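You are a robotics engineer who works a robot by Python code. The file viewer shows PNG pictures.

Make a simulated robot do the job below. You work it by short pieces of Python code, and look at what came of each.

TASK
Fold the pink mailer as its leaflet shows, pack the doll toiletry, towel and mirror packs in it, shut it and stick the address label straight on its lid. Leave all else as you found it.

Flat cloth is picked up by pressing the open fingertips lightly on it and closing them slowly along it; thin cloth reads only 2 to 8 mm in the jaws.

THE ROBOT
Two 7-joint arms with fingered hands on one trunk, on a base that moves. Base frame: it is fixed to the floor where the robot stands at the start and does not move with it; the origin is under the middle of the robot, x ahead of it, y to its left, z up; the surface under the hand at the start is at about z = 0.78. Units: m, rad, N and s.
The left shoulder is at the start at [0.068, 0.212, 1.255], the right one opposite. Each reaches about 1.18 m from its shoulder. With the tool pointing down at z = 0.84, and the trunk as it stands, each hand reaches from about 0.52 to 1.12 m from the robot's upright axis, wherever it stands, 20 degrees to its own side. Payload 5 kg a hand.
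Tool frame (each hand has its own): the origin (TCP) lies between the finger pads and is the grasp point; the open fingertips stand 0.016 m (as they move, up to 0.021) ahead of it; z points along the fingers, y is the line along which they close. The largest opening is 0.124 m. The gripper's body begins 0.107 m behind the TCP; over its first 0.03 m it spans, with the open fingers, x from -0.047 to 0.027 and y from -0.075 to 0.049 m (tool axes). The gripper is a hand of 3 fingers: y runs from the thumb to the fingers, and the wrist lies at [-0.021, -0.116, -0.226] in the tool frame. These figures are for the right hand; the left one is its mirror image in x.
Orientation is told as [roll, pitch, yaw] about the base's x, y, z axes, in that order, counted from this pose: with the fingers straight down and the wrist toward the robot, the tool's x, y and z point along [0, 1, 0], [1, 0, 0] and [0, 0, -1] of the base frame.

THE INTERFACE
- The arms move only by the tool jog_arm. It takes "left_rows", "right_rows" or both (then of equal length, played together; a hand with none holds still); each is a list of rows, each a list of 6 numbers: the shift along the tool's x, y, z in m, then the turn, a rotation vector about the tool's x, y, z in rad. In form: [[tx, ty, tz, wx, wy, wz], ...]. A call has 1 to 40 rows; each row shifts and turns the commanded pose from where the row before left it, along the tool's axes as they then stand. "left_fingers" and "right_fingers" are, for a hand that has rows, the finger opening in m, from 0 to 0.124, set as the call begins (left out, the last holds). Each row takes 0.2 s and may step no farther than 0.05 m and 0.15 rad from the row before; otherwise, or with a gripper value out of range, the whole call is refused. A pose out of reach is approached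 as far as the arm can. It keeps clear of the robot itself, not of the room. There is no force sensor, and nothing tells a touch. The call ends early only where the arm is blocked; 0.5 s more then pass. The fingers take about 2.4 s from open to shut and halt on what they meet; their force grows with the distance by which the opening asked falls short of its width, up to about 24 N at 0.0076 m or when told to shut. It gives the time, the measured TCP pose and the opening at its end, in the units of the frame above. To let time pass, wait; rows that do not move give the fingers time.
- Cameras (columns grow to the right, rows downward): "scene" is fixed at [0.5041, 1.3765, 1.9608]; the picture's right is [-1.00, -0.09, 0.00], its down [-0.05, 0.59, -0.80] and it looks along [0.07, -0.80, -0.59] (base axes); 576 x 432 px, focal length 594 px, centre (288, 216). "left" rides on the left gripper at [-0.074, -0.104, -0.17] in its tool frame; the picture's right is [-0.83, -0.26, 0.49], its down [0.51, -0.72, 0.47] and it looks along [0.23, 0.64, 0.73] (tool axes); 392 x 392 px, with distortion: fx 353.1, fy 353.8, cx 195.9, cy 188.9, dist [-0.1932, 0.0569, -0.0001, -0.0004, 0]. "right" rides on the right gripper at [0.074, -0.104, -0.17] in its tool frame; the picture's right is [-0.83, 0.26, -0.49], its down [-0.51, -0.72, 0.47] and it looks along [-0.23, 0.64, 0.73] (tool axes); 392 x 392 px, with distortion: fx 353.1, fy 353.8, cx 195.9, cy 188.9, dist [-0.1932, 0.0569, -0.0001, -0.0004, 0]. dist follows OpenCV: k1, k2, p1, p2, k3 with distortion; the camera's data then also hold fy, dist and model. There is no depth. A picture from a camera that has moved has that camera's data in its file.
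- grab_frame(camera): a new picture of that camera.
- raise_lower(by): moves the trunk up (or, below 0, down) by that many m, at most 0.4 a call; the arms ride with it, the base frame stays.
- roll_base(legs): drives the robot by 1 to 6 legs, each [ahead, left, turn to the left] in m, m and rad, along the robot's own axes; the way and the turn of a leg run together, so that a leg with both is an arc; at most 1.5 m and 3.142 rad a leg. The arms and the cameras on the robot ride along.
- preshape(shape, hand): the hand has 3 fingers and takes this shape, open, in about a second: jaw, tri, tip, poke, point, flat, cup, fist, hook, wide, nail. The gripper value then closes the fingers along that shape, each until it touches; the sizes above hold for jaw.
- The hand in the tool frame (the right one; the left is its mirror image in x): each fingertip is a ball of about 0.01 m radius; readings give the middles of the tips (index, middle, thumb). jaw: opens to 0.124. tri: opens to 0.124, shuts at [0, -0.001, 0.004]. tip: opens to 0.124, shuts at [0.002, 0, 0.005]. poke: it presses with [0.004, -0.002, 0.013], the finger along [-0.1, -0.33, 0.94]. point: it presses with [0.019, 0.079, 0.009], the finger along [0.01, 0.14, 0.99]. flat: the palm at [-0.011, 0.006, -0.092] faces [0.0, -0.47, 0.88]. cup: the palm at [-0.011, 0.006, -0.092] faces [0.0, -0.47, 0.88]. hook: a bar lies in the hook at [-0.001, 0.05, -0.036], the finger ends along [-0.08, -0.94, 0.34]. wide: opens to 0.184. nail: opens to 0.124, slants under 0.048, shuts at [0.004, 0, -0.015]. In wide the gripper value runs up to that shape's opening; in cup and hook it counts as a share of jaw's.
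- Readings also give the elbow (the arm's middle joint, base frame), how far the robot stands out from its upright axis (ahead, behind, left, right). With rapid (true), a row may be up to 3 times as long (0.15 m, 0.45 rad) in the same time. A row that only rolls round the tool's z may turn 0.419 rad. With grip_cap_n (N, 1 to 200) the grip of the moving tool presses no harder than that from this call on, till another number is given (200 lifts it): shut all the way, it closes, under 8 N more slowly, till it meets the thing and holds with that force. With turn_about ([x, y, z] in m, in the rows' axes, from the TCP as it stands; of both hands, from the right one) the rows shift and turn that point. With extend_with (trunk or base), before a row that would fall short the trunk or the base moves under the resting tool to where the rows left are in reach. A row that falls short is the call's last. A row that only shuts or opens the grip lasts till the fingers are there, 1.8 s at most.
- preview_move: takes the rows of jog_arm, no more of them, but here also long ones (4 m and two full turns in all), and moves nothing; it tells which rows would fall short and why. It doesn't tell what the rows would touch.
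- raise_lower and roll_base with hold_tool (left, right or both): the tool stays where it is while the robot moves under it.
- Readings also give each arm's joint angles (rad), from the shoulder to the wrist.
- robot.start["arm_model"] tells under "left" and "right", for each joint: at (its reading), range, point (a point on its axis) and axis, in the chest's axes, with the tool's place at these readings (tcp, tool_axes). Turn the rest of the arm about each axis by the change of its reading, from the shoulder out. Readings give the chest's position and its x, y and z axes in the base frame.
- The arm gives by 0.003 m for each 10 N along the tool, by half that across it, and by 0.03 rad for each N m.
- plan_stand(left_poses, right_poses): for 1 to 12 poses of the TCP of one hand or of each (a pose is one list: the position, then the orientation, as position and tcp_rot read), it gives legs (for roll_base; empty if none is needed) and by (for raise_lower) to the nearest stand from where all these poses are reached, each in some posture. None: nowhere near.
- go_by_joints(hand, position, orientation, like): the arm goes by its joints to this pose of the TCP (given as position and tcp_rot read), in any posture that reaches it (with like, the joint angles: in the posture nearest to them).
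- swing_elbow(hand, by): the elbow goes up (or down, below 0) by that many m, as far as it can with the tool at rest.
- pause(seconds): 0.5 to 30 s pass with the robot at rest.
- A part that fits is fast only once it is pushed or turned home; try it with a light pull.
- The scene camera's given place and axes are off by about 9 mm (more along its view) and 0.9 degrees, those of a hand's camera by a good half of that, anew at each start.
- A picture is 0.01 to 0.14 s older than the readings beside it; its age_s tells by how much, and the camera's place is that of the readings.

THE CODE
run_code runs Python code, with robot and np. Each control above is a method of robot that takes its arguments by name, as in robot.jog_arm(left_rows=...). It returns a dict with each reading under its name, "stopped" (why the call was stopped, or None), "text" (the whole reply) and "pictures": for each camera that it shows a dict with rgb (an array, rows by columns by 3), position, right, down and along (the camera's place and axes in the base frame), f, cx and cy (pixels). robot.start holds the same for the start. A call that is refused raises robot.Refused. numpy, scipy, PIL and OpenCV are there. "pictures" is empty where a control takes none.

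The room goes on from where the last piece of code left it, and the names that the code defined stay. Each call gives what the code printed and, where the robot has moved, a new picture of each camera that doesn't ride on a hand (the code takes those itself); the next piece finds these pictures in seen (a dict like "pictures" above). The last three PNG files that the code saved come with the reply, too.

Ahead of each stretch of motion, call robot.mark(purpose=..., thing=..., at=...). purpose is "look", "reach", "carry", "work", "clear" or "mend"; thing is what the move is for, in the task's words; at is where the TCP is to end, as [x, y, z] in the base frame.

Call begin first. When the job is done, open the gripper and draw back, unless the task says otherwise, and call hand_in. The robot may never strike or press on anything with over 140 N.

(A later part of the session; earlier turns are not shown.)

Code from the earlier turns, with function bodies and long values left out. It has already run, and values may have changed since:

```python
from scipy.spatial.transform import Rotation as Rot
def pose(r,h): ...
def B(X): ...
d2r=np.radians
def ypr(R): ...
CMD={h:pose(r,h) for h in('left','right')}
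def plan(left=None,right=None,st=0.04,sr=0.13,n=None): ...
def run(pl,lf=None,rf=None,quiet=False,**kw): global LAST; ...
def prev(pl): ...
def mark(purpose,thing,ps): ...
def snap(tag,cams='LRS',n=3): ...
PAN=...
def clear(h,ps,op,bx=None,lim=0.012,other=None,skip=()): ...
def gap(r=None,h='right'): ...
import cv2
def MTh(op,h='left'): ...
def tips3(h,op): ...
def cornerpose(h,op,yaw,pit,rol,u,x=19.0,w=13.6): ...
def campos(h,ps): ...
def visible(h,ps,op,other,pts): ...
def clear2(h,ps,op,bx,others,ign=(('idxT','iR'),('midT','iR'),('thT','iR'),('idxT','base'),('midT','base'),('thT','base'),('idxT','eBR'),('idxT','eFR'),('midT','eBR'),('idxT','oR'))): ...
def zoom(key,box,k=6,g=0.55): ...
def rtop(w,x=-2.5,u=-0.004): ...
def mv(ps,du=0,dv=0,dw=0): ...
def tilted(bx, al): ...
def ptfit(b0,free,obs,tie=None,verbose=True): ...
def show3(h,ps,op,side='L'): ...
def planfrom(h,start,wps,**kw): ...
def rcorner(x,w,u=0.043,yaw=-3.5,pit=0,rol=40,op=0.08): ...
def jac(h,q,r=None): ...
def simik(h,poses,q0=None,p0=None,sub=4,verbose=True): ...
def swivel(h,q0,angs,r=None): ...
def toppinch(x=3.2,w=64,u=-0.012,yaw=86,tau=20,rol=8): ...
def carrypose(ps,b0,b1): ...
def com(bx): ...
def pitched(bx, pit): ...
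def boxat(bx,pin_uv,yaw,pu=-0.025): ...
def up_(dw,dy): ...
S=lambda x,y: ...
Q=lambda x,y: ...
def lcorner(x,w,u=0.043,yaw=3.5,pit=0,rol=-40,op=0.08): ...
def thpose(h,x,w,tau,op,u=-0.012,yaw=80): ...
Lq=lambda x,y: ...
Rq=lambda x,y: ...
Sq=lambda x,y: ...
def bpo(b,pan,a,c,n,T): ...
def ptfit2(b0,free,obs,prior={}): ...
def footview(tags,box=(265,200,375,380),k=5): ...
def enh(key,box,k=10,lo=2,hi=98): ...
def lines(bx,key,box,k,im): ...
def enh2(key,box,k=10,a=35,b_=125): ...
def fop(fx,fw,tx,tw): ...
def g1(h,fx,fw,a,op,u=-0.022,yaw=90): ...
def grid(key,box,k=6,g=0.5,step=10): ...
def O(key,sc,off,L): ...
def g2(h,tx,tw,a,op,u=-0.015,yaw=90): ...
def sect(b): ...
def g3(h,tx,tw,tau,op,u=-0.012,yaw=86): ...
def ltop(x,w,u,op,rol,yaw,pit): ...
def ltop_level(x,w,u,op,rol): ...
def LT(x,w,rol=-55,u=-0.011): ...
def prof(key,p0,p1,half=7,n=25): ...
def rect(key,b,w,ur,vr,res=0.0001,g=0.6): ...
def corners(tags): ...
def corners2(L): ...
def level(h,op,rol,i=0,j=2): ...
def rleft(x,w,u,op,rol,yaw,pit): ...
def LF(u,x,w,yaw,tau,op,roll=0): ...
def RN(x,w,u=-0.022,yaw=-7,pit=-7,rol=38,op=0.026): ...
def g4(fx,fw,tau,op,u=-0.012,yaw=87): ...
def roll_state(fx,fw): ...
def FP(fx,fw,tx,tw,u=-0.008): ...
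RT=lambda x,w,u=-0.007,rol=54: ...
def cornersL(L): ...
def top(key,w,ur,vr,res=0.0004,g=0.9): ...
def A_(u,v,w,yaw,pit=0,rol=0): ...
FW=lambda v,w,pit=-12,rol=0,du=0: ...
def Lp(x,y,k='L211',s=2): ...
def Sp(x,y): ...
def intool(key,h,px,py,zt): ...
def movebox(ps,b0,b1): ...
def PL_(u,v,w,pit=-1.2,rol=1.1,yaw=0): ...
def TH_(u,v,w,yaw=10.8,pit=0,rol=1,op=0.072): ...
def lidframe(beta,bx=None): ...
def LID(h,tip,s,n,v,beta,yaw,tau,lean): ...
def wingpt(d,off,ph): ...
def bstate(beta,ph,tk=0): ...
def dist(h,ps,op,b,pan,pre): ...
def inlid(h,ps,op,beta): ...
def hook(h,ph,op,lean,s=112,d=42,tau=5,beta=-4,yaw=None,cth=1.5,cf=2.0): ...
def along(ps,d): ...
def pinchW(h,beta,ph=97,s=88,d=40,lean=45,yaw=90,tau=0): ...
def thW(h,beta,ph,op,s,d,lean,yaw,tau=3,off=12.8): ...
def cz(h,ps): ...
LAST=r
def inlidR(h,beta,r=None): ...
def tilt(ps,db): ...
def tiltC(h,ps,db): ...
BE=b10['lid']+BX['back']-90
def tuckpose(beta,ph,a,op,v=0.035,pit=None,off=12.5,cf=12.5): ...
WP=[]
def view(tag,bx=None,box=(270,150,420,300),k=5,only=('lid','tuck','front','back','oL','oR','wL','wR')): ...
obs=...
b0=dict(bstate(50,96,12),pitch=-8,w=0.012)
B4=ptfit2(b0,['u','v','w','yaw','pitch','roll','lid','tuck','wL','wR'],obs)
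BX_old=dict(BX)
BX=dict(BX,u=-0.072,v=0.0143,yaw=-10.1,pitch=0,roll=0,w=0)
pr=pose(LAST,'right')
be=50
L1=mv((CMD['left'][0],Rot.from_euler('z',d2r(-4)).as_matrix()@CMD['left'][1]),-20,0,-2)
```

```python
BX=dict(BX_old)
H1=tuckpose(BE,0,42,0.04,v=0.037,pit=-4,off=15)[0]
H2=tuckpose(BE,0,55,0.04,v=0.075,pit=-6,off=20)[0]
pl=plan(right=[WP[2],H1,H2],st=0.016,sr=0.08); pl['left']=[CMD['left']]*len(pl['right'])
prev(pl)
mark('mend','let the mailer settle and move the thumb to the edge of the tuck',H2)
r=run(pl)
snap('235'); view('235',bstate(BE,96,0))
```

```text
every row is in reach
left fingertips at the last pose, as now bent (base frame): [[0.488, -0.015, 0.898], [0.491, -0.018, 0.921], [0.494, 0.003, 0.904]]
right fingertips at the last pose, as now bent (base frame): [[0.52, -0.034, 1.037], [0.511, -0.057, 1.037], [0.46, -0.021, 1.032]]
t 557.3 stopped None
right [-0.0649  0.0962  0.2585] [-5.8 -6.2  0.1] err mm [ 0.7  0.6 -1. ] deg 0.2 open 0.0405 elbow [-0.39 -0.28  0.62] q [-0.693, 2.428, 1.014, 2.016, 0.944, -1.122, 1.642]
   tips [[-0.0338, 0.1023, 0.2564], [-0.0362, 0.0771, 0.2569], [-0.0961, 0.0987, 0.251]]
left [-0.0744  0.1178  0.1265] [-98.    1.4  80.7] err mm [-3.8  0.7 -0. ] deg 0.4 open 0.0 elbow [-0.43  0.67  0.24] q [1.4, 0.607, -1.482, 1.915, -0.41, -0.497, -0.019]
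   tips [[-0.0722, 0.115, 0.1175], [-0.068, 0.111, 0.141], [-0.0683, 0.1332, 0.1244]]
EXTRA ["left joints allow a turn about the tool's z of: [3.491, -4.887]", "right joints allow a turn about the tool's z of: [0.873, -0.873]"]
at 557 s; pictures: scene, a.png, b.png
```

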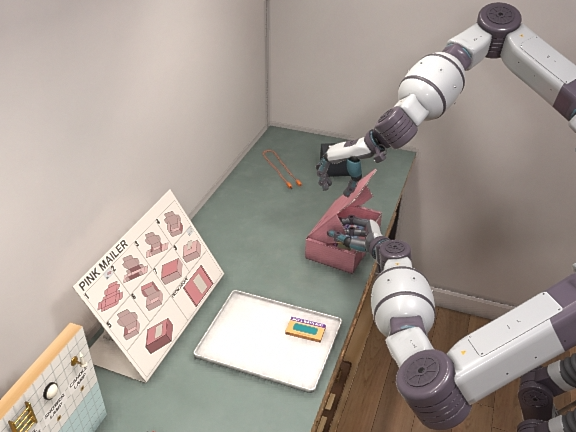

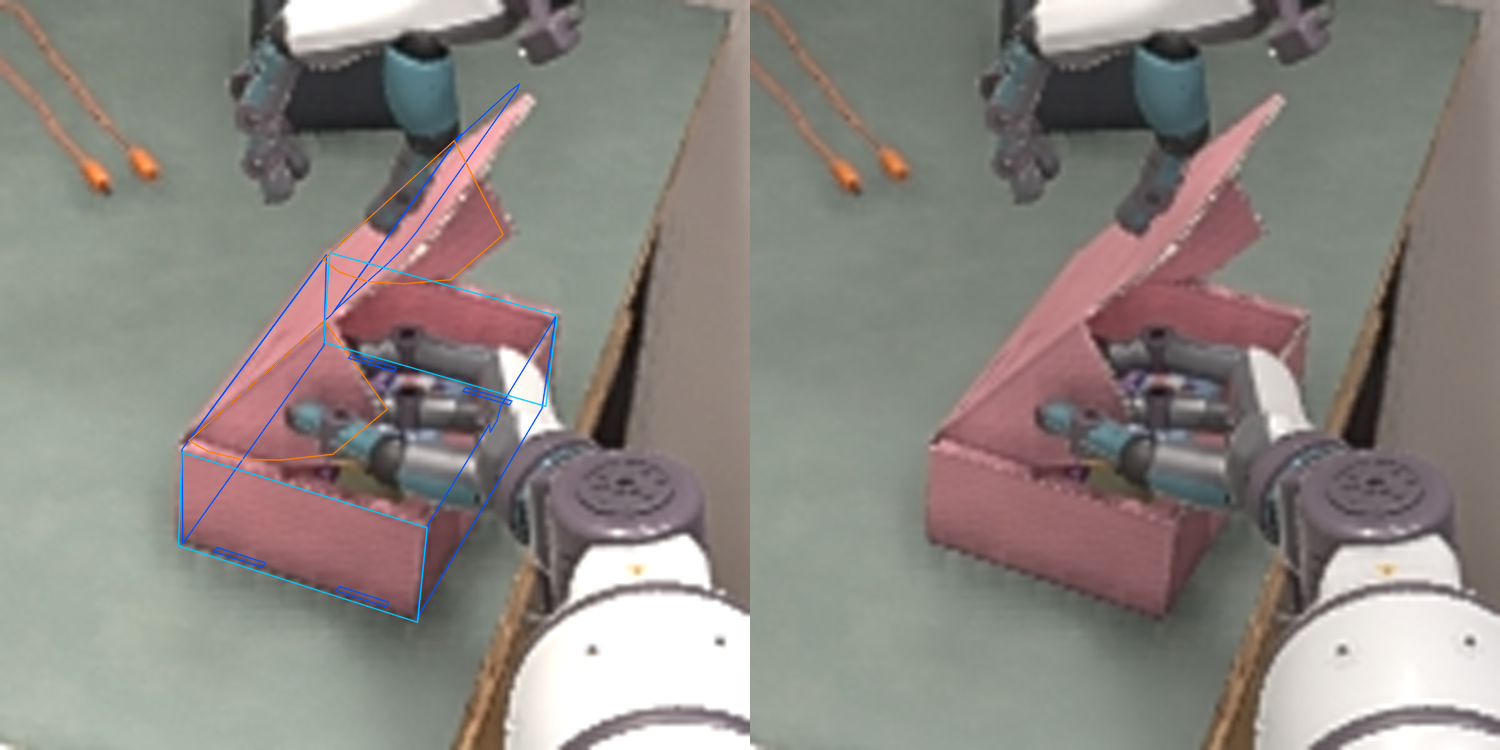

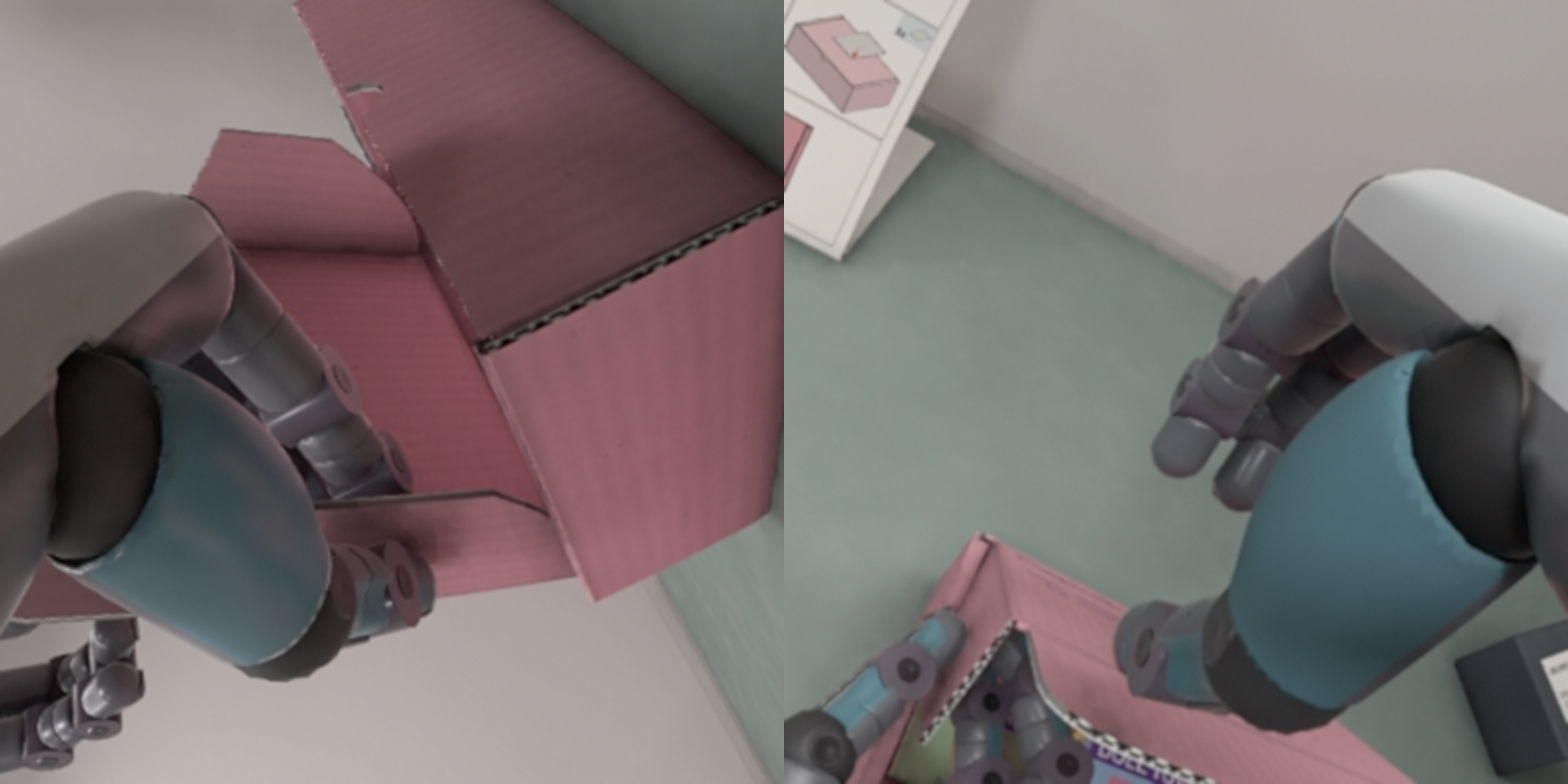

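```python
cv2.imwrite('a.png',cv2.cvtColor(zoom('S235',(295,160,400,280),10,0.9),cv2.COLOR_RGB2BGR))
cv2.imwrite('b.png',cv2.cvtColor(zoom('L235',(0,0,392,392),3,0.7),cv2.COLOR_RGB2BGR))
cv2.imwrite('c.png',cv2.cvtColor(zoom('R235',(0,232,392,392),4,0.8),cv2.COLOR_RGB2BGR))
```

```text
at 557 s; pictures: a.png, b.png, c.png
```

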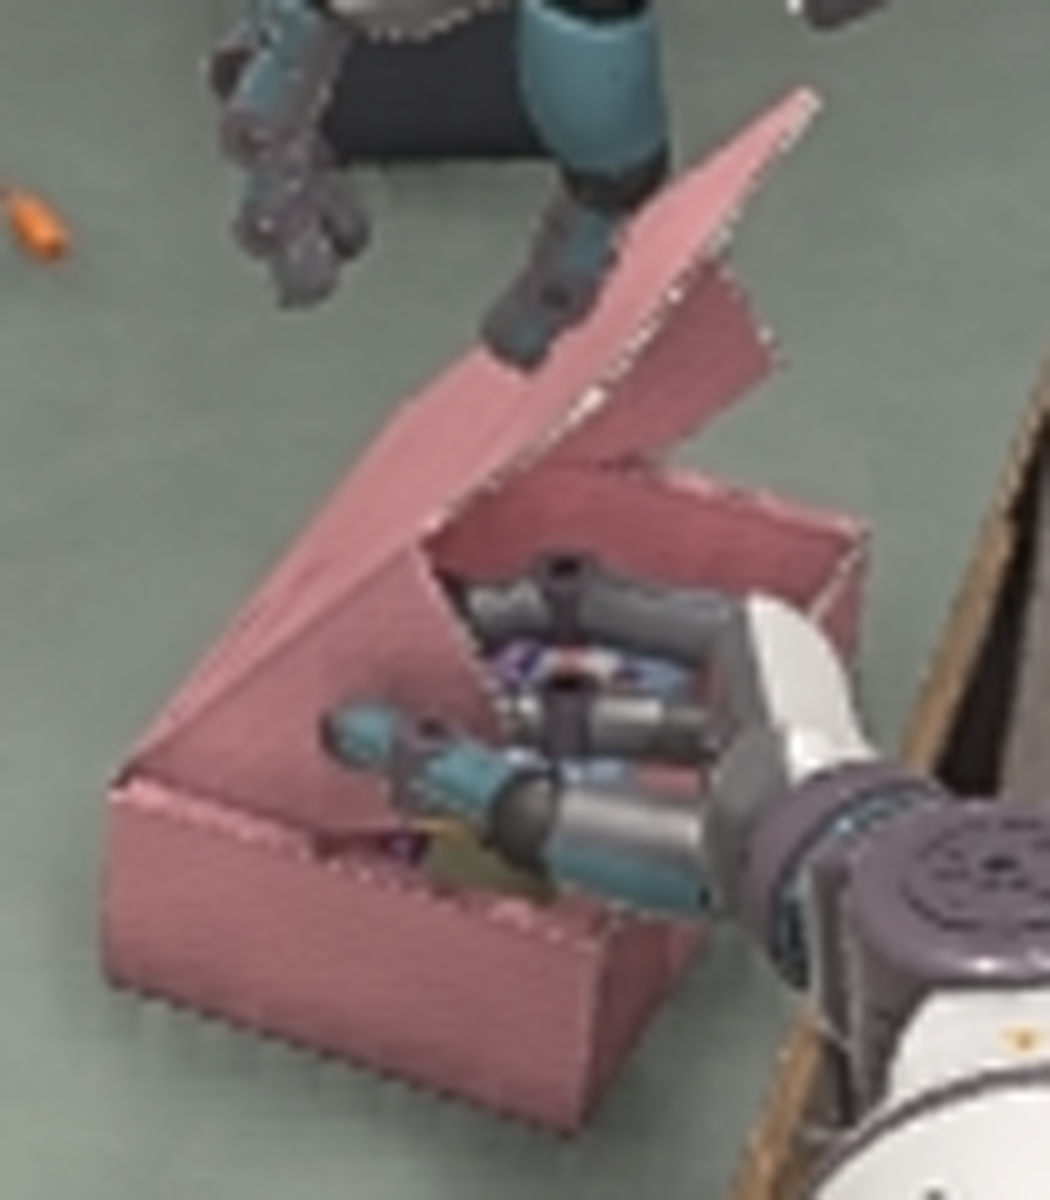

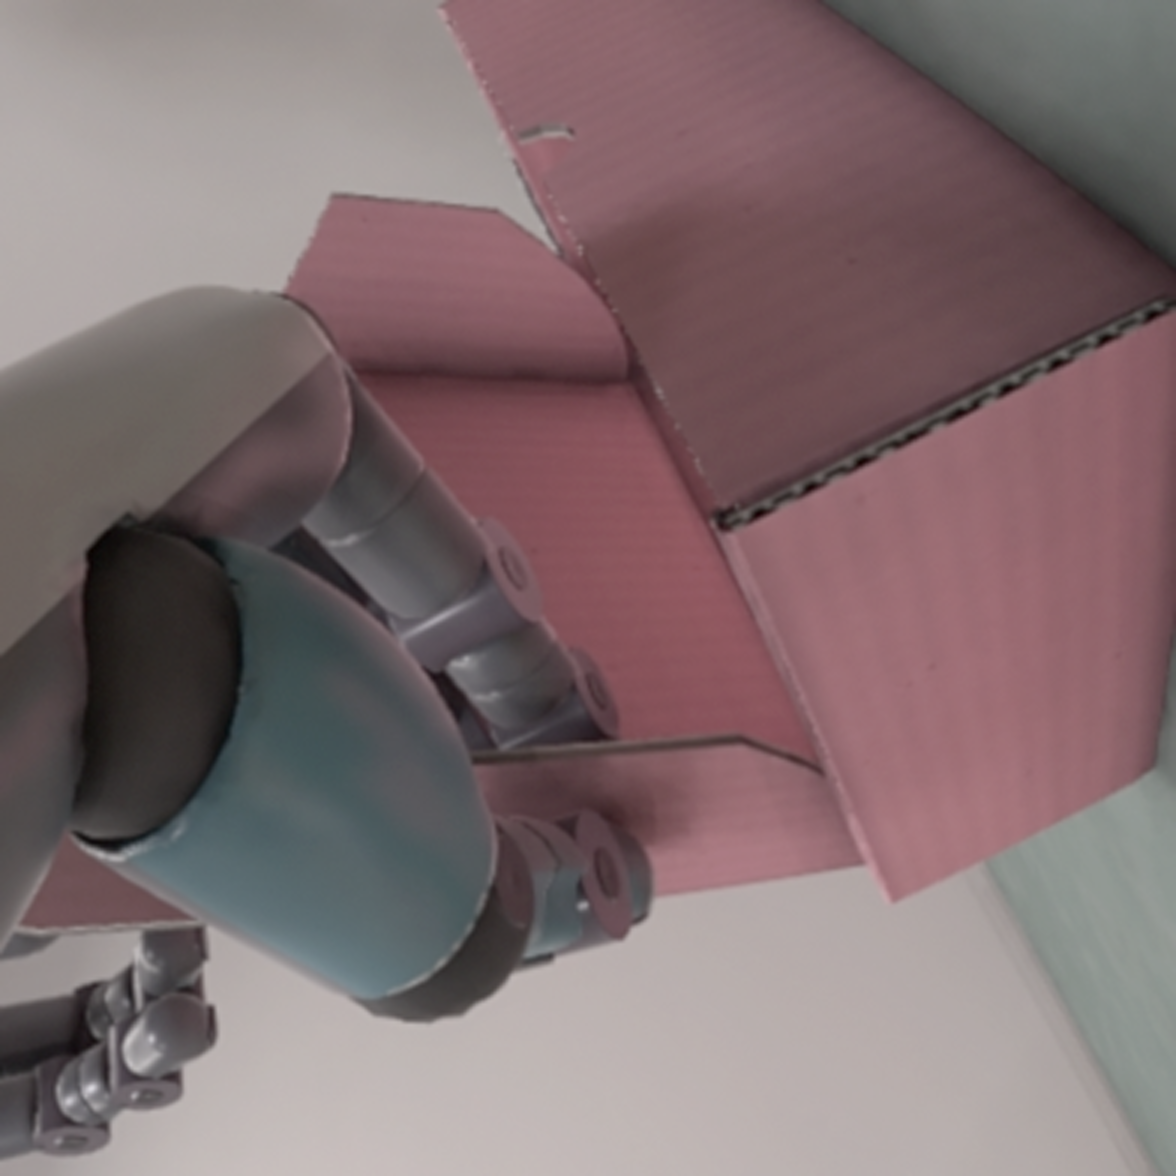

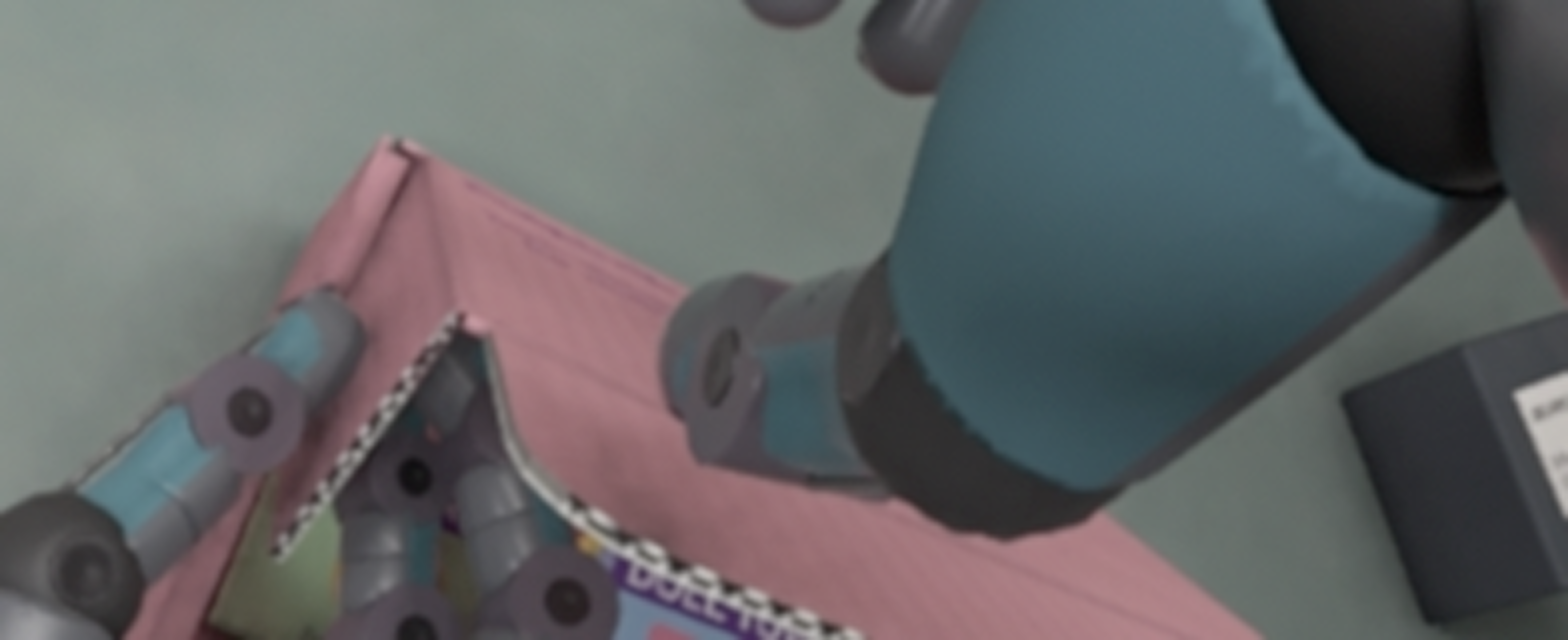

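```python
obs=O('S235',10,(0,0,295,160),[('oL',0.0775,0.116,-0.001,106,975),('oL',-0.0775,0.116,-0.001,578,1132),('oL',0.0775,0.1885,-0.001,112,800),('oL',-0.0775,0.1885,-0.001,603,950),('oR',-0.0775,-0.1885,0,868,527),('wR',0.2683,-0.1685,0,780,362),('tuck',0.359,-0.096,0,812,88),('lid',0.1485,-0.105,0,408,402)])
obs+=O('L235',3,(0,0),[('oL',-0.0775,0.1885,-0.001,730,535),('oL',0.0775,0.1885,-0.001,893,903),('oL',0.0775,0.116,-0.001,1157,767),('wR',0.2683,-0.1685,0,333,194),('wR',0.2146,-0.1685,0,498,209),('lid',0.1485,-0.105,0.001,633,372),('wL',0.2146,0.1685,0,740,738),('oR',-0.0775,-0.1885,0,441,8),('tuck',0.347,0.101,0,15,930)])
obs+=O('R235',4,(0,0,0,232),[('oL',0.0775,0.1885,-0.001,386,137),('lid',0.297,0.105,-0.001,465,313),('tuck',0.297,0.101,-0.001,490,335),('wL',0.2683,0.1685,0,276,558)])
B5=ptfit2(bstate(37,92,0),['u','v','w','yaw','pitch','roll','lid','tuck','wL','wR'],obs)
B5f=ptfit2(bstate(37,92,0),['u','v','yaw','lid','tuck','wL','wR'],obs)
view('235',B5f)
```

```text
{'u': np.float64(-0.0818), 'v': np.float64(0.0177), 'w': np.float64(0.0016), 'yaw': np.float64(-6.3425), 'pitch': np.float64(0.3795), 'roll': np.float64(0.1081), 'lid': np.float64(39.9517), 'tuck': np.float64(4.0436), 'wL': np.float64(87.6442), 'wR': np.float64(87.8927)} [[0.7, 0.9], [1.1, 0.5], [0.7, -0.3], [0.4, -0.3], [0.6, -0.2], [0.3, 0.5], [1.8, 0.8], [-0.4, 1.5], [-0.5, -1.9], [-0.2, -0.6], [-1.3, 2.0], [0.8, -0.7], [0.4, 0.1], [-0.1, 3.3], [0.5, 0.1], [-0.3, -1.0], [0.3, 0.5], [0.6, -0.4], [-0.0, -0.4], [-1.0, -3.2], [0.3, -0.0]]
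{'u': np.float64(-0.0819), 'v': np.float64(0.0169), 'yaw': np.float64(-6.1875), 'lid': np.float64(39.0159), 'tuck': np.float64(3.9011), 'wL': np.float64(86.8285), 'wR': np.float64(88.2929)} [[0.9, 1.2], [1.3, 0.9], [1.0, 0.0], [0.7, 0.2], [0.7, 0.2], [0.2, 0.4], [1.4, 0.5], [-0.3, 1.7], [3.5, -7.2], [1.1, -2.2], [-0.2, 0.4], [0.7, -0.3], [0.4, -0.1], [0.4, 2.6], [1.0, -0.4], [1.4, -2.5], [1.4, 0.3], [0.2, 0.9], [0.5, -0.3], [-0.4, -3.2], [-0.1, 0.1]]
at 557 s; pictures: a.png, b.png
```

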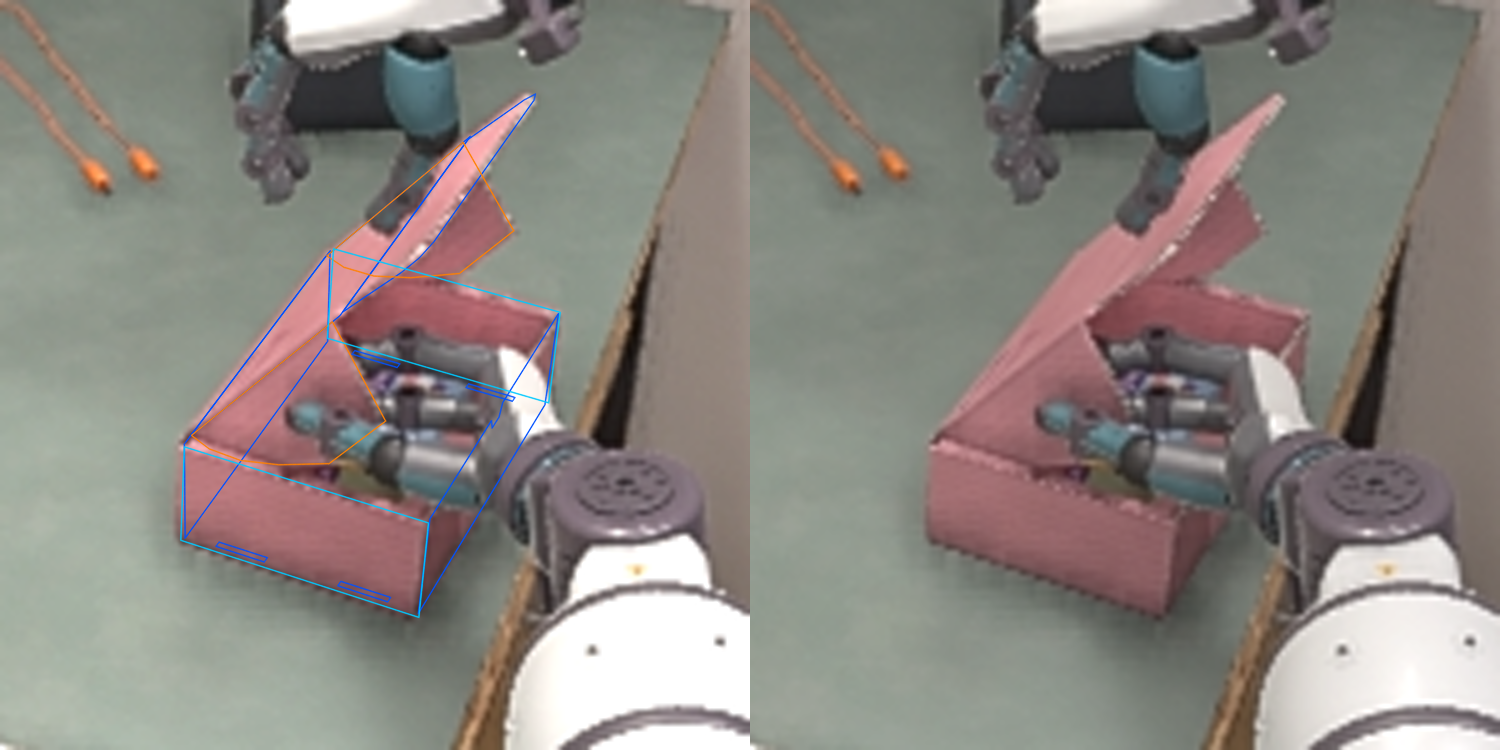

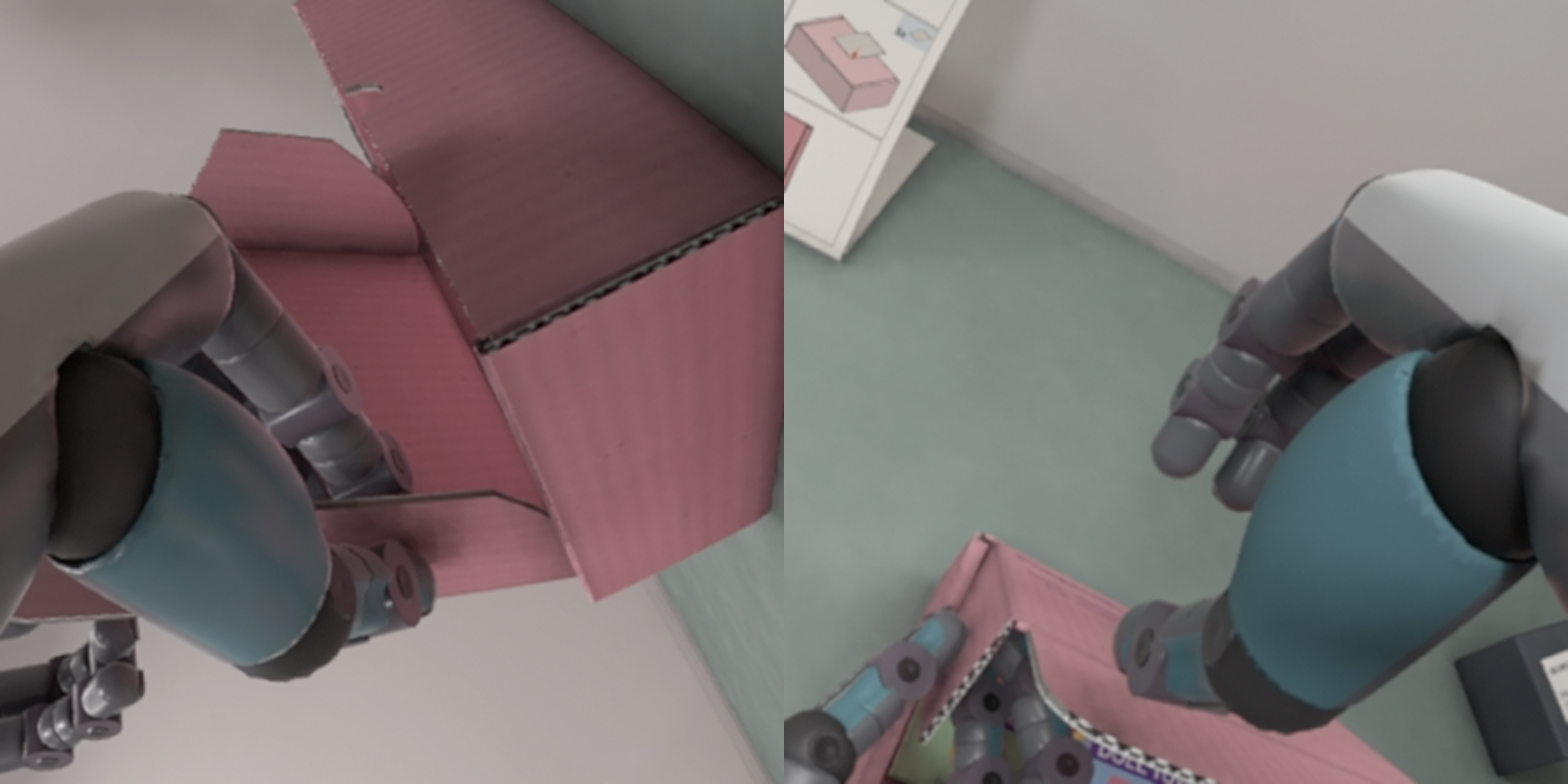

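```python
BX=dict(BX,u=-0.0819,v=0.0172,yaw=-6.25,pitch=0,roll=0,w=0); BE=37.3
seq=[(4,59,-8),(16,58,-8),(28,57,-8),(40,55,-8),(52,53,-7),(62,51,-5),(70,50,-4)]
WP=[]
for ph,a,pit in seq:
    ps,_=tuckpose(BE,ph,a,0.04,v=0.078,pit=pit); WP.append(ps)
    print(ph,B(ps[0]).round(3),inlid('right',ps,0.04,BE),clear('right',ps,0.04,bx=bstate(BE,90,ph),other=(pose(LAST,'left'),0.0)),'| L:',clear('left',pose(LAST,'left'),0.0,bx=bstate(BE,90,ph),skip=('wL',)))
pl=plan(right=WP,st=0.012,sr=0.08); print(len(pl['right']))
prev(pl)
simik('right',WP);
```

```text
4 [-0.084  0.096  0.253] [[178.0, -60.0, -87.0], [178.0, -60.0, -62.0], [208.0, -8.0, -78.0]] thT-tuck:1 | L: midT-lid:8
16 [-0.094  0.097  0.245] [[177.0, -48.0, -87.0], [177.0, -48.0, -62.0], [208.0, 4.0, -78.0]] thT-tuck:1 | L: midT-lid:8
28 [-0.101  0.098  0.236] [[174.0, -36.0, -87.0], [174.0, -36.0, -62.0], [205.0, 16.0, -78.0]] thT-tuck:1 | L: midT-lid:8
40 [-0.106  0.098  0.225] [[168.0, -26.0, -87.0], [168.0, -26.0, -62.0], [199.0, 26.0, -78.0]] thT-tuck:1 | L: midT-lid:8
52 [-0.108  0.098  0.213] [[160.0, -17.0, -87.0], [160.0, -17.0, -62.0], [191.0, 34.0, -78.0]] thT-tuck:1 midT-lid:9 | L: midT-lid:8
62 [-0.107  0.098  0.203] [[150.0, -11.0, -87.0], [150.0, -11.0, -62.0], [183.0, 39.0, -78.0]] idxT-tuck:0 idxT-lid:0 idxT-wL:12 thT-OTHERmid:24 | L: midT-lid:8 mid-tuck:11
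70 [-0.106  0.098  0.195] [[143.0, -7.0, -87.0], [143.0, -7.0, -62.0], [177.0, 43.0, -78.0]] idxT-lid:-4 idxT-tuck:-3 idxT-wL:8 thT-OTHERmid:18 | L: mid-tuck:3 midT-lid:8
8
every row is in reach
right fingertips at the last pose, as now bent (base frame): [[0.482, -0.021, 0.972], [0.473, -0.044, 0.972], [0.421, -0.008, 0.968]]
0 [-6. -8.  0.] [-0.69  2.42  1.    2.08  0.88 -1.16  1.72] dq 0.07 elbow [-0.39 -0.29  0.62] wrist [-0.23  0.09  0.46]
1 [-6. -8.  0.] [-0.7   2.41  1.    2.1   0.86 -1.17  1.74] dq 0.02 elbow [-0.39 -0.29  0.62] wrist [-0.24  0.09  0.45]
2 [-6. -8.  0.] [-0.71  2.41  0.99  2.12  0.83 -1.18  1.76] dq 0.02 elbow [-0.39 -0.29  0.61] wrist [-0.25  0.09  0.44]
3 [-6. -8.  0.] [-0.73  2.41  0.98  2.13  0.81 -1.18  1.78] dq 0.02 elbow [-0.39 -0.29  0.61] wrist [-0.25  0.09  0.43]
4 [-6. -7. -0.] [-0.75  2.42  0.98  2.12  0.81 -1.17  1.78] dq 0.02 elbow [-0.39 -0.29  0.6 ] wrist [-0.25  0.09  0.42]
5 [-6. -5.  0.] [-0.76  2.42  0.98  2.1   0.84 -1.16  1.76] dq 0.03 elbow [-0.38 -0.29  0.6 ] wrist [-0.24  0.09  0.42]
6 [-6. -4.  0.] [-0.77  2.43  0.98  2.09  0.85 -1.14  1.75] dq 0.01 elbow [-0.38 -0.29  0.59] wrist [-0.24  0.09  0.41]
at 557 s; pictures: scene
```

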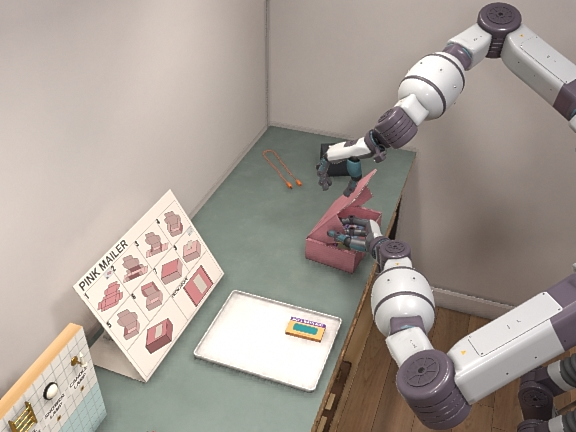

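```python
OP=0.066
seq=[(4,59,-8),(16,58,-8),(28,57,-8),(40,55,-8),(52,53,-8),(62,51,-8),(69,50,-8)]
WP=[]
for ph,a,pit in seq:
    ps,_=tuckpose(BE,ph,a,OP,v=0.078,pit=pit); WP.append(ps)
    print(ph,B(ps[0]).round(3),inlid('right',ps,OP,BE),clear('right',ps,OP,bx=bstate(BE,90,ph),other=(pose(LAST,'left'),0.0)))
H3=tuckpose(BE,4,59,OP,v=0.078,pit=-8,off=19)[0]
mark('work','fold the tuck of the mailer lid',WP[-1])
pl=plan(right=[H3],n=3); pl['left']=[CMD['left']]*3
r=run(pl,lf=0.0,rf=OP,grip_cap_n=200)
print(inlidR('left',BE),inlidR('right',BE),gap(h='left'))
pl=plan(right=WP[:3],st=0.008,sr=0.08); pl['left']=[CMD['left']]*len(pl['right'])
r=run(pl)
snap('236'); view('236',bstate(BE,88,28))
print(inlidR('left',BE),inlidR('right',BE),gap(h='left'))
```

```text
4 [-0.072  0.095  0.255] [[165.0, -83.0, -87.0], [165.0, -83.0, -62.0], [208.0, -8.0, -78.0]] thT-tuck:1
16 [-0.081  0.096  0.247] [[165.0, -71.0, -87.0], [165.0, -71.0, -62.0], [208.0, 4.0, -78.0]] thT-tuck:1
28 [-0.089  0.096  0.237] [[162.0, -59.0, -87.0], [162.0, -59.0, -62.0], [205.0, 16.0, -78.0]] thT-tuck:1
40 [-0.093  0.097  0.227] [[156.0, -49.0, -87.0], [156.0, -49.0, -62.0], [199.0, 26.0, -78.0]] thT-tuck:1
52 [-0.095  0.097  0.215] [[148.0, -41.0, -87.0], [148.0, -41.0, -62.0], [191.0, 34.0, -78.0]] thT-tuck:1
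62 [-0.094  0.097  0.206] [[140.0, -36.0, -87.0], [140.0, -36.0, -62.0], [183.0, 39.0, -78.0]] thT-tuck:1 thT-OTHERmid:24
69 [-0.094  0.097  0.2  ] [[135.0, -33.0, -87.0], [135.0, -33.0, -62.0], [178.0, 42.0, -78.0]] thT-tuck:1 thT-OTHERmid:18
t 558.2 stopped None
right [-0.0683  0.0937  0.2568] [-6.4 -8.1 -0.1] err mm [-1.5 -0.3 -2.4] deg 0.2 open 0.0627 elbow [-0.39 -0.29  0.62] q [-0.693, 2.423, 1.007, 2.04, 0.895, -1.141, 1.682]
   tips [[-0.0251, 0.0977, 0.2581], [-0.0272, 0.0731, 0.2574], [-0.1095, 0.0981, 0.2469]]
left [-0.0745  0.1175  0.126 ] [-98.1   1.4  80.7] err mm [-3.9  0.5 -0.5] deg 0.3 open 0.0 elbow [-0.43  0.67  0.24] q [1.4, 0.607, -1.484, 1.915, -0.408, -0.496, -0.019]
   tips [[-0.0718, 0.1157, 0.118], [-0.0672, 0.1138, 0.1413], [-0.0691, 0.1313, 0.1242]]
EXTRA ["left joints allow a turn about the tool's z of: [1.571, -4.887]", "right joints allow a turn about the tool's z of: [0.873, -0.873]"]
[[83.0, 37.0, 99.0], [98.0, 19.0, 98.0], [87.0, 32.0, 115.0]] [[165.0, -87.0, -86.0], [164.0, -87.0, -62.0], [207.0, -13.0, -77.0]] -0.0051
t 559.5 stopped None
right [-0.0884  0.0962  0.2405] [-6.5 -7.9 -0. ] err mm [ 0.2 -0.2  3. ] deg 0.3 open 0.0646 elbow [-0.39 -0.29  0.62] q [-0.71, 2.417, 0.993, 2.091, 0.852, -1.162, 1.738]
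   tips [[-0.0452, 0.1001, 0.2416], [-0.0473, 0.0755, 0.2409], [-0.1288, 0.1019, 0.2306]]
left [-0.0759  0.1166  0.1255] [-98.2   1.5  80.9] err mm [-5.3 -0.4 -1. ] deg 0.5 open 0.0 elbow [-0.43  0.67  0.24] q [1.393, 0.607, -1.48, 1.915, -0.421, -0.492, -0.017]
   tips [[-0.0732, 0.1149, 0.1175], [-0.0699, 0.1125, 0.1409], [-0.0705, 0.1304, 0.1237]]
EXTRA ["left joints allow a turn about the tool's z of: [1.222, -4.887]", "right joints allow a turn about the tool's z of: [1.047, -0.873]"]
[[83.0, 38.0, 98.0], [99.0, 21.0, 96.0], [87.0, 34.0, 114.0]] [[164.0, -60.0, -86.0], [163.0, -60.0, -62.0], [206.0, 13.0, -79.0]] -0.0051
at 560 s; pictures: scene, a.png, b.png
```

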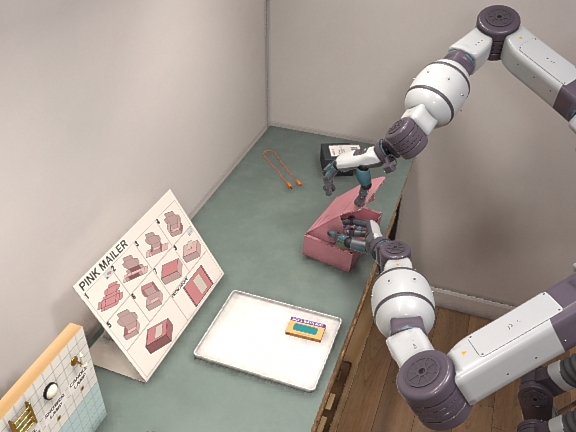

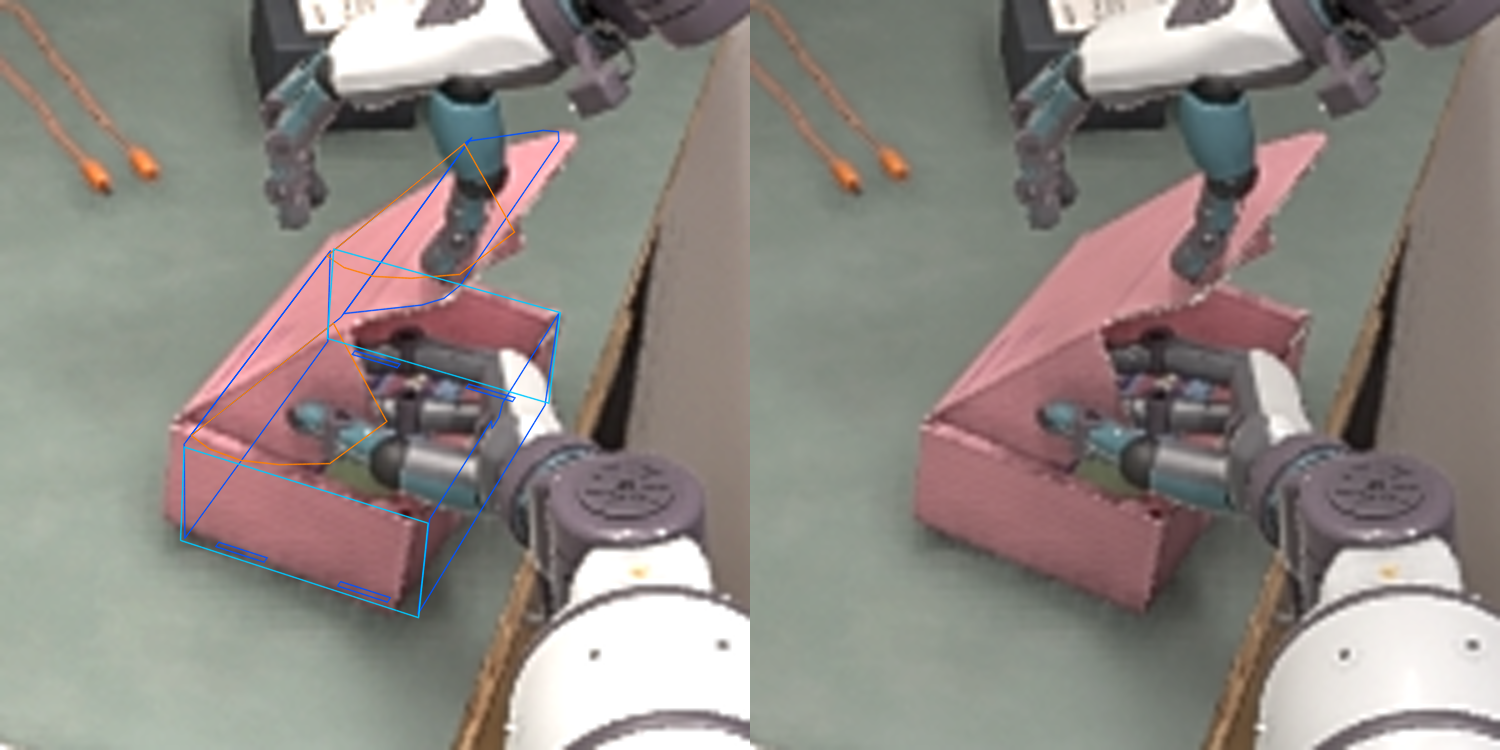

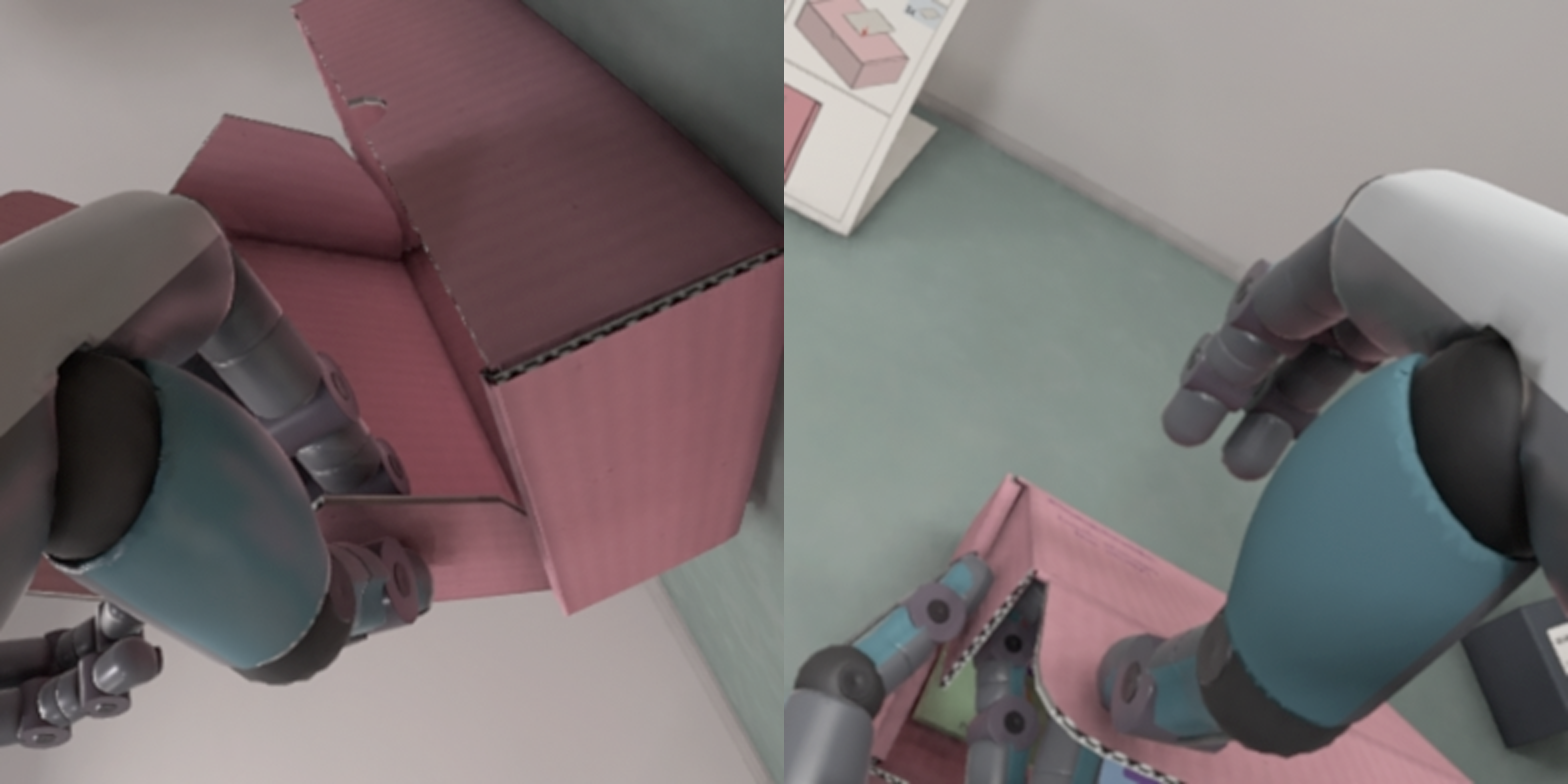

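```python
cv2.imwrite('a.png',cv2.cvtColor(zoom('S236',(295,160,400,280),10,0.9),cv2.COLOR_RGB2BGR))
cv2.imwrite('b.png',cv2.cvtColor(zoom('L236',(0,0,392,392),3,0.7),cv2.COLOR_RGB2BGR))
cv2.imwrite('c.png',cv2.cvtColor(zoom('R236',(0,212,392,392),4,0.8),cv2.COLOR_RGB2BGR))
print(LAST['text'])
```

```text
t: 559.5
left_position: [0.4848, -0.0091, 0.9055]
left_tcp_rot: [1.412, 0.027, -1.972]
left_opening: 0.0
left_shape: wide
left_fingertips: [[-0.0074, 0.0016, 0.0041], [0.0163, 0.0028, 0.004], [-0.0016, -0.0143, 0.0037]]
left_joint angles: [1.393, 0.607, -1.48, 1.915, -0.421, -0.492, -0.017]
left_elbow: [0.2822, 0.6198, 1.0233]
right_position: [0.4675, -0.0257, 1.0205]
right_tcp_rot: [0.0, -0.138, -0.371]
right_opening: 0.0646
right_shape: jaw
right_fingertips: [[0.0088, 0.0422, 0.0047], [-0.0159, 0.0428, 0.0055], [0.0011, -0.0418, 0.0042]]
right_joint angles: [-0.71, 2.417, 0.993, 2.091, 0.852, -1.162, 1.738]
right_elbow: [0.0746, -0.3223, 1.3953]
left joints allow a turn about the tool's z of: [1.222, -4.887]
right joints allow a turn about the tool's z of: [1.047, -0.873]
trunk travel left (down, up): [-0.45, 0.113]
robot x, y, heading: [-0.2134, 0.2689, -0.236]
stands out: [0.81, 0.26, 0.533, 0.598]
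chest position: [-0.1677, 0.2577, 1.2671]
chest axes: [[0.878, -0.2096, -0.4303], [0.2322, 0.9727, 0.0], [0.4185, -0.0999, 0.9027]]
at 560 s; pictures: a.png, b.png, c.png
```

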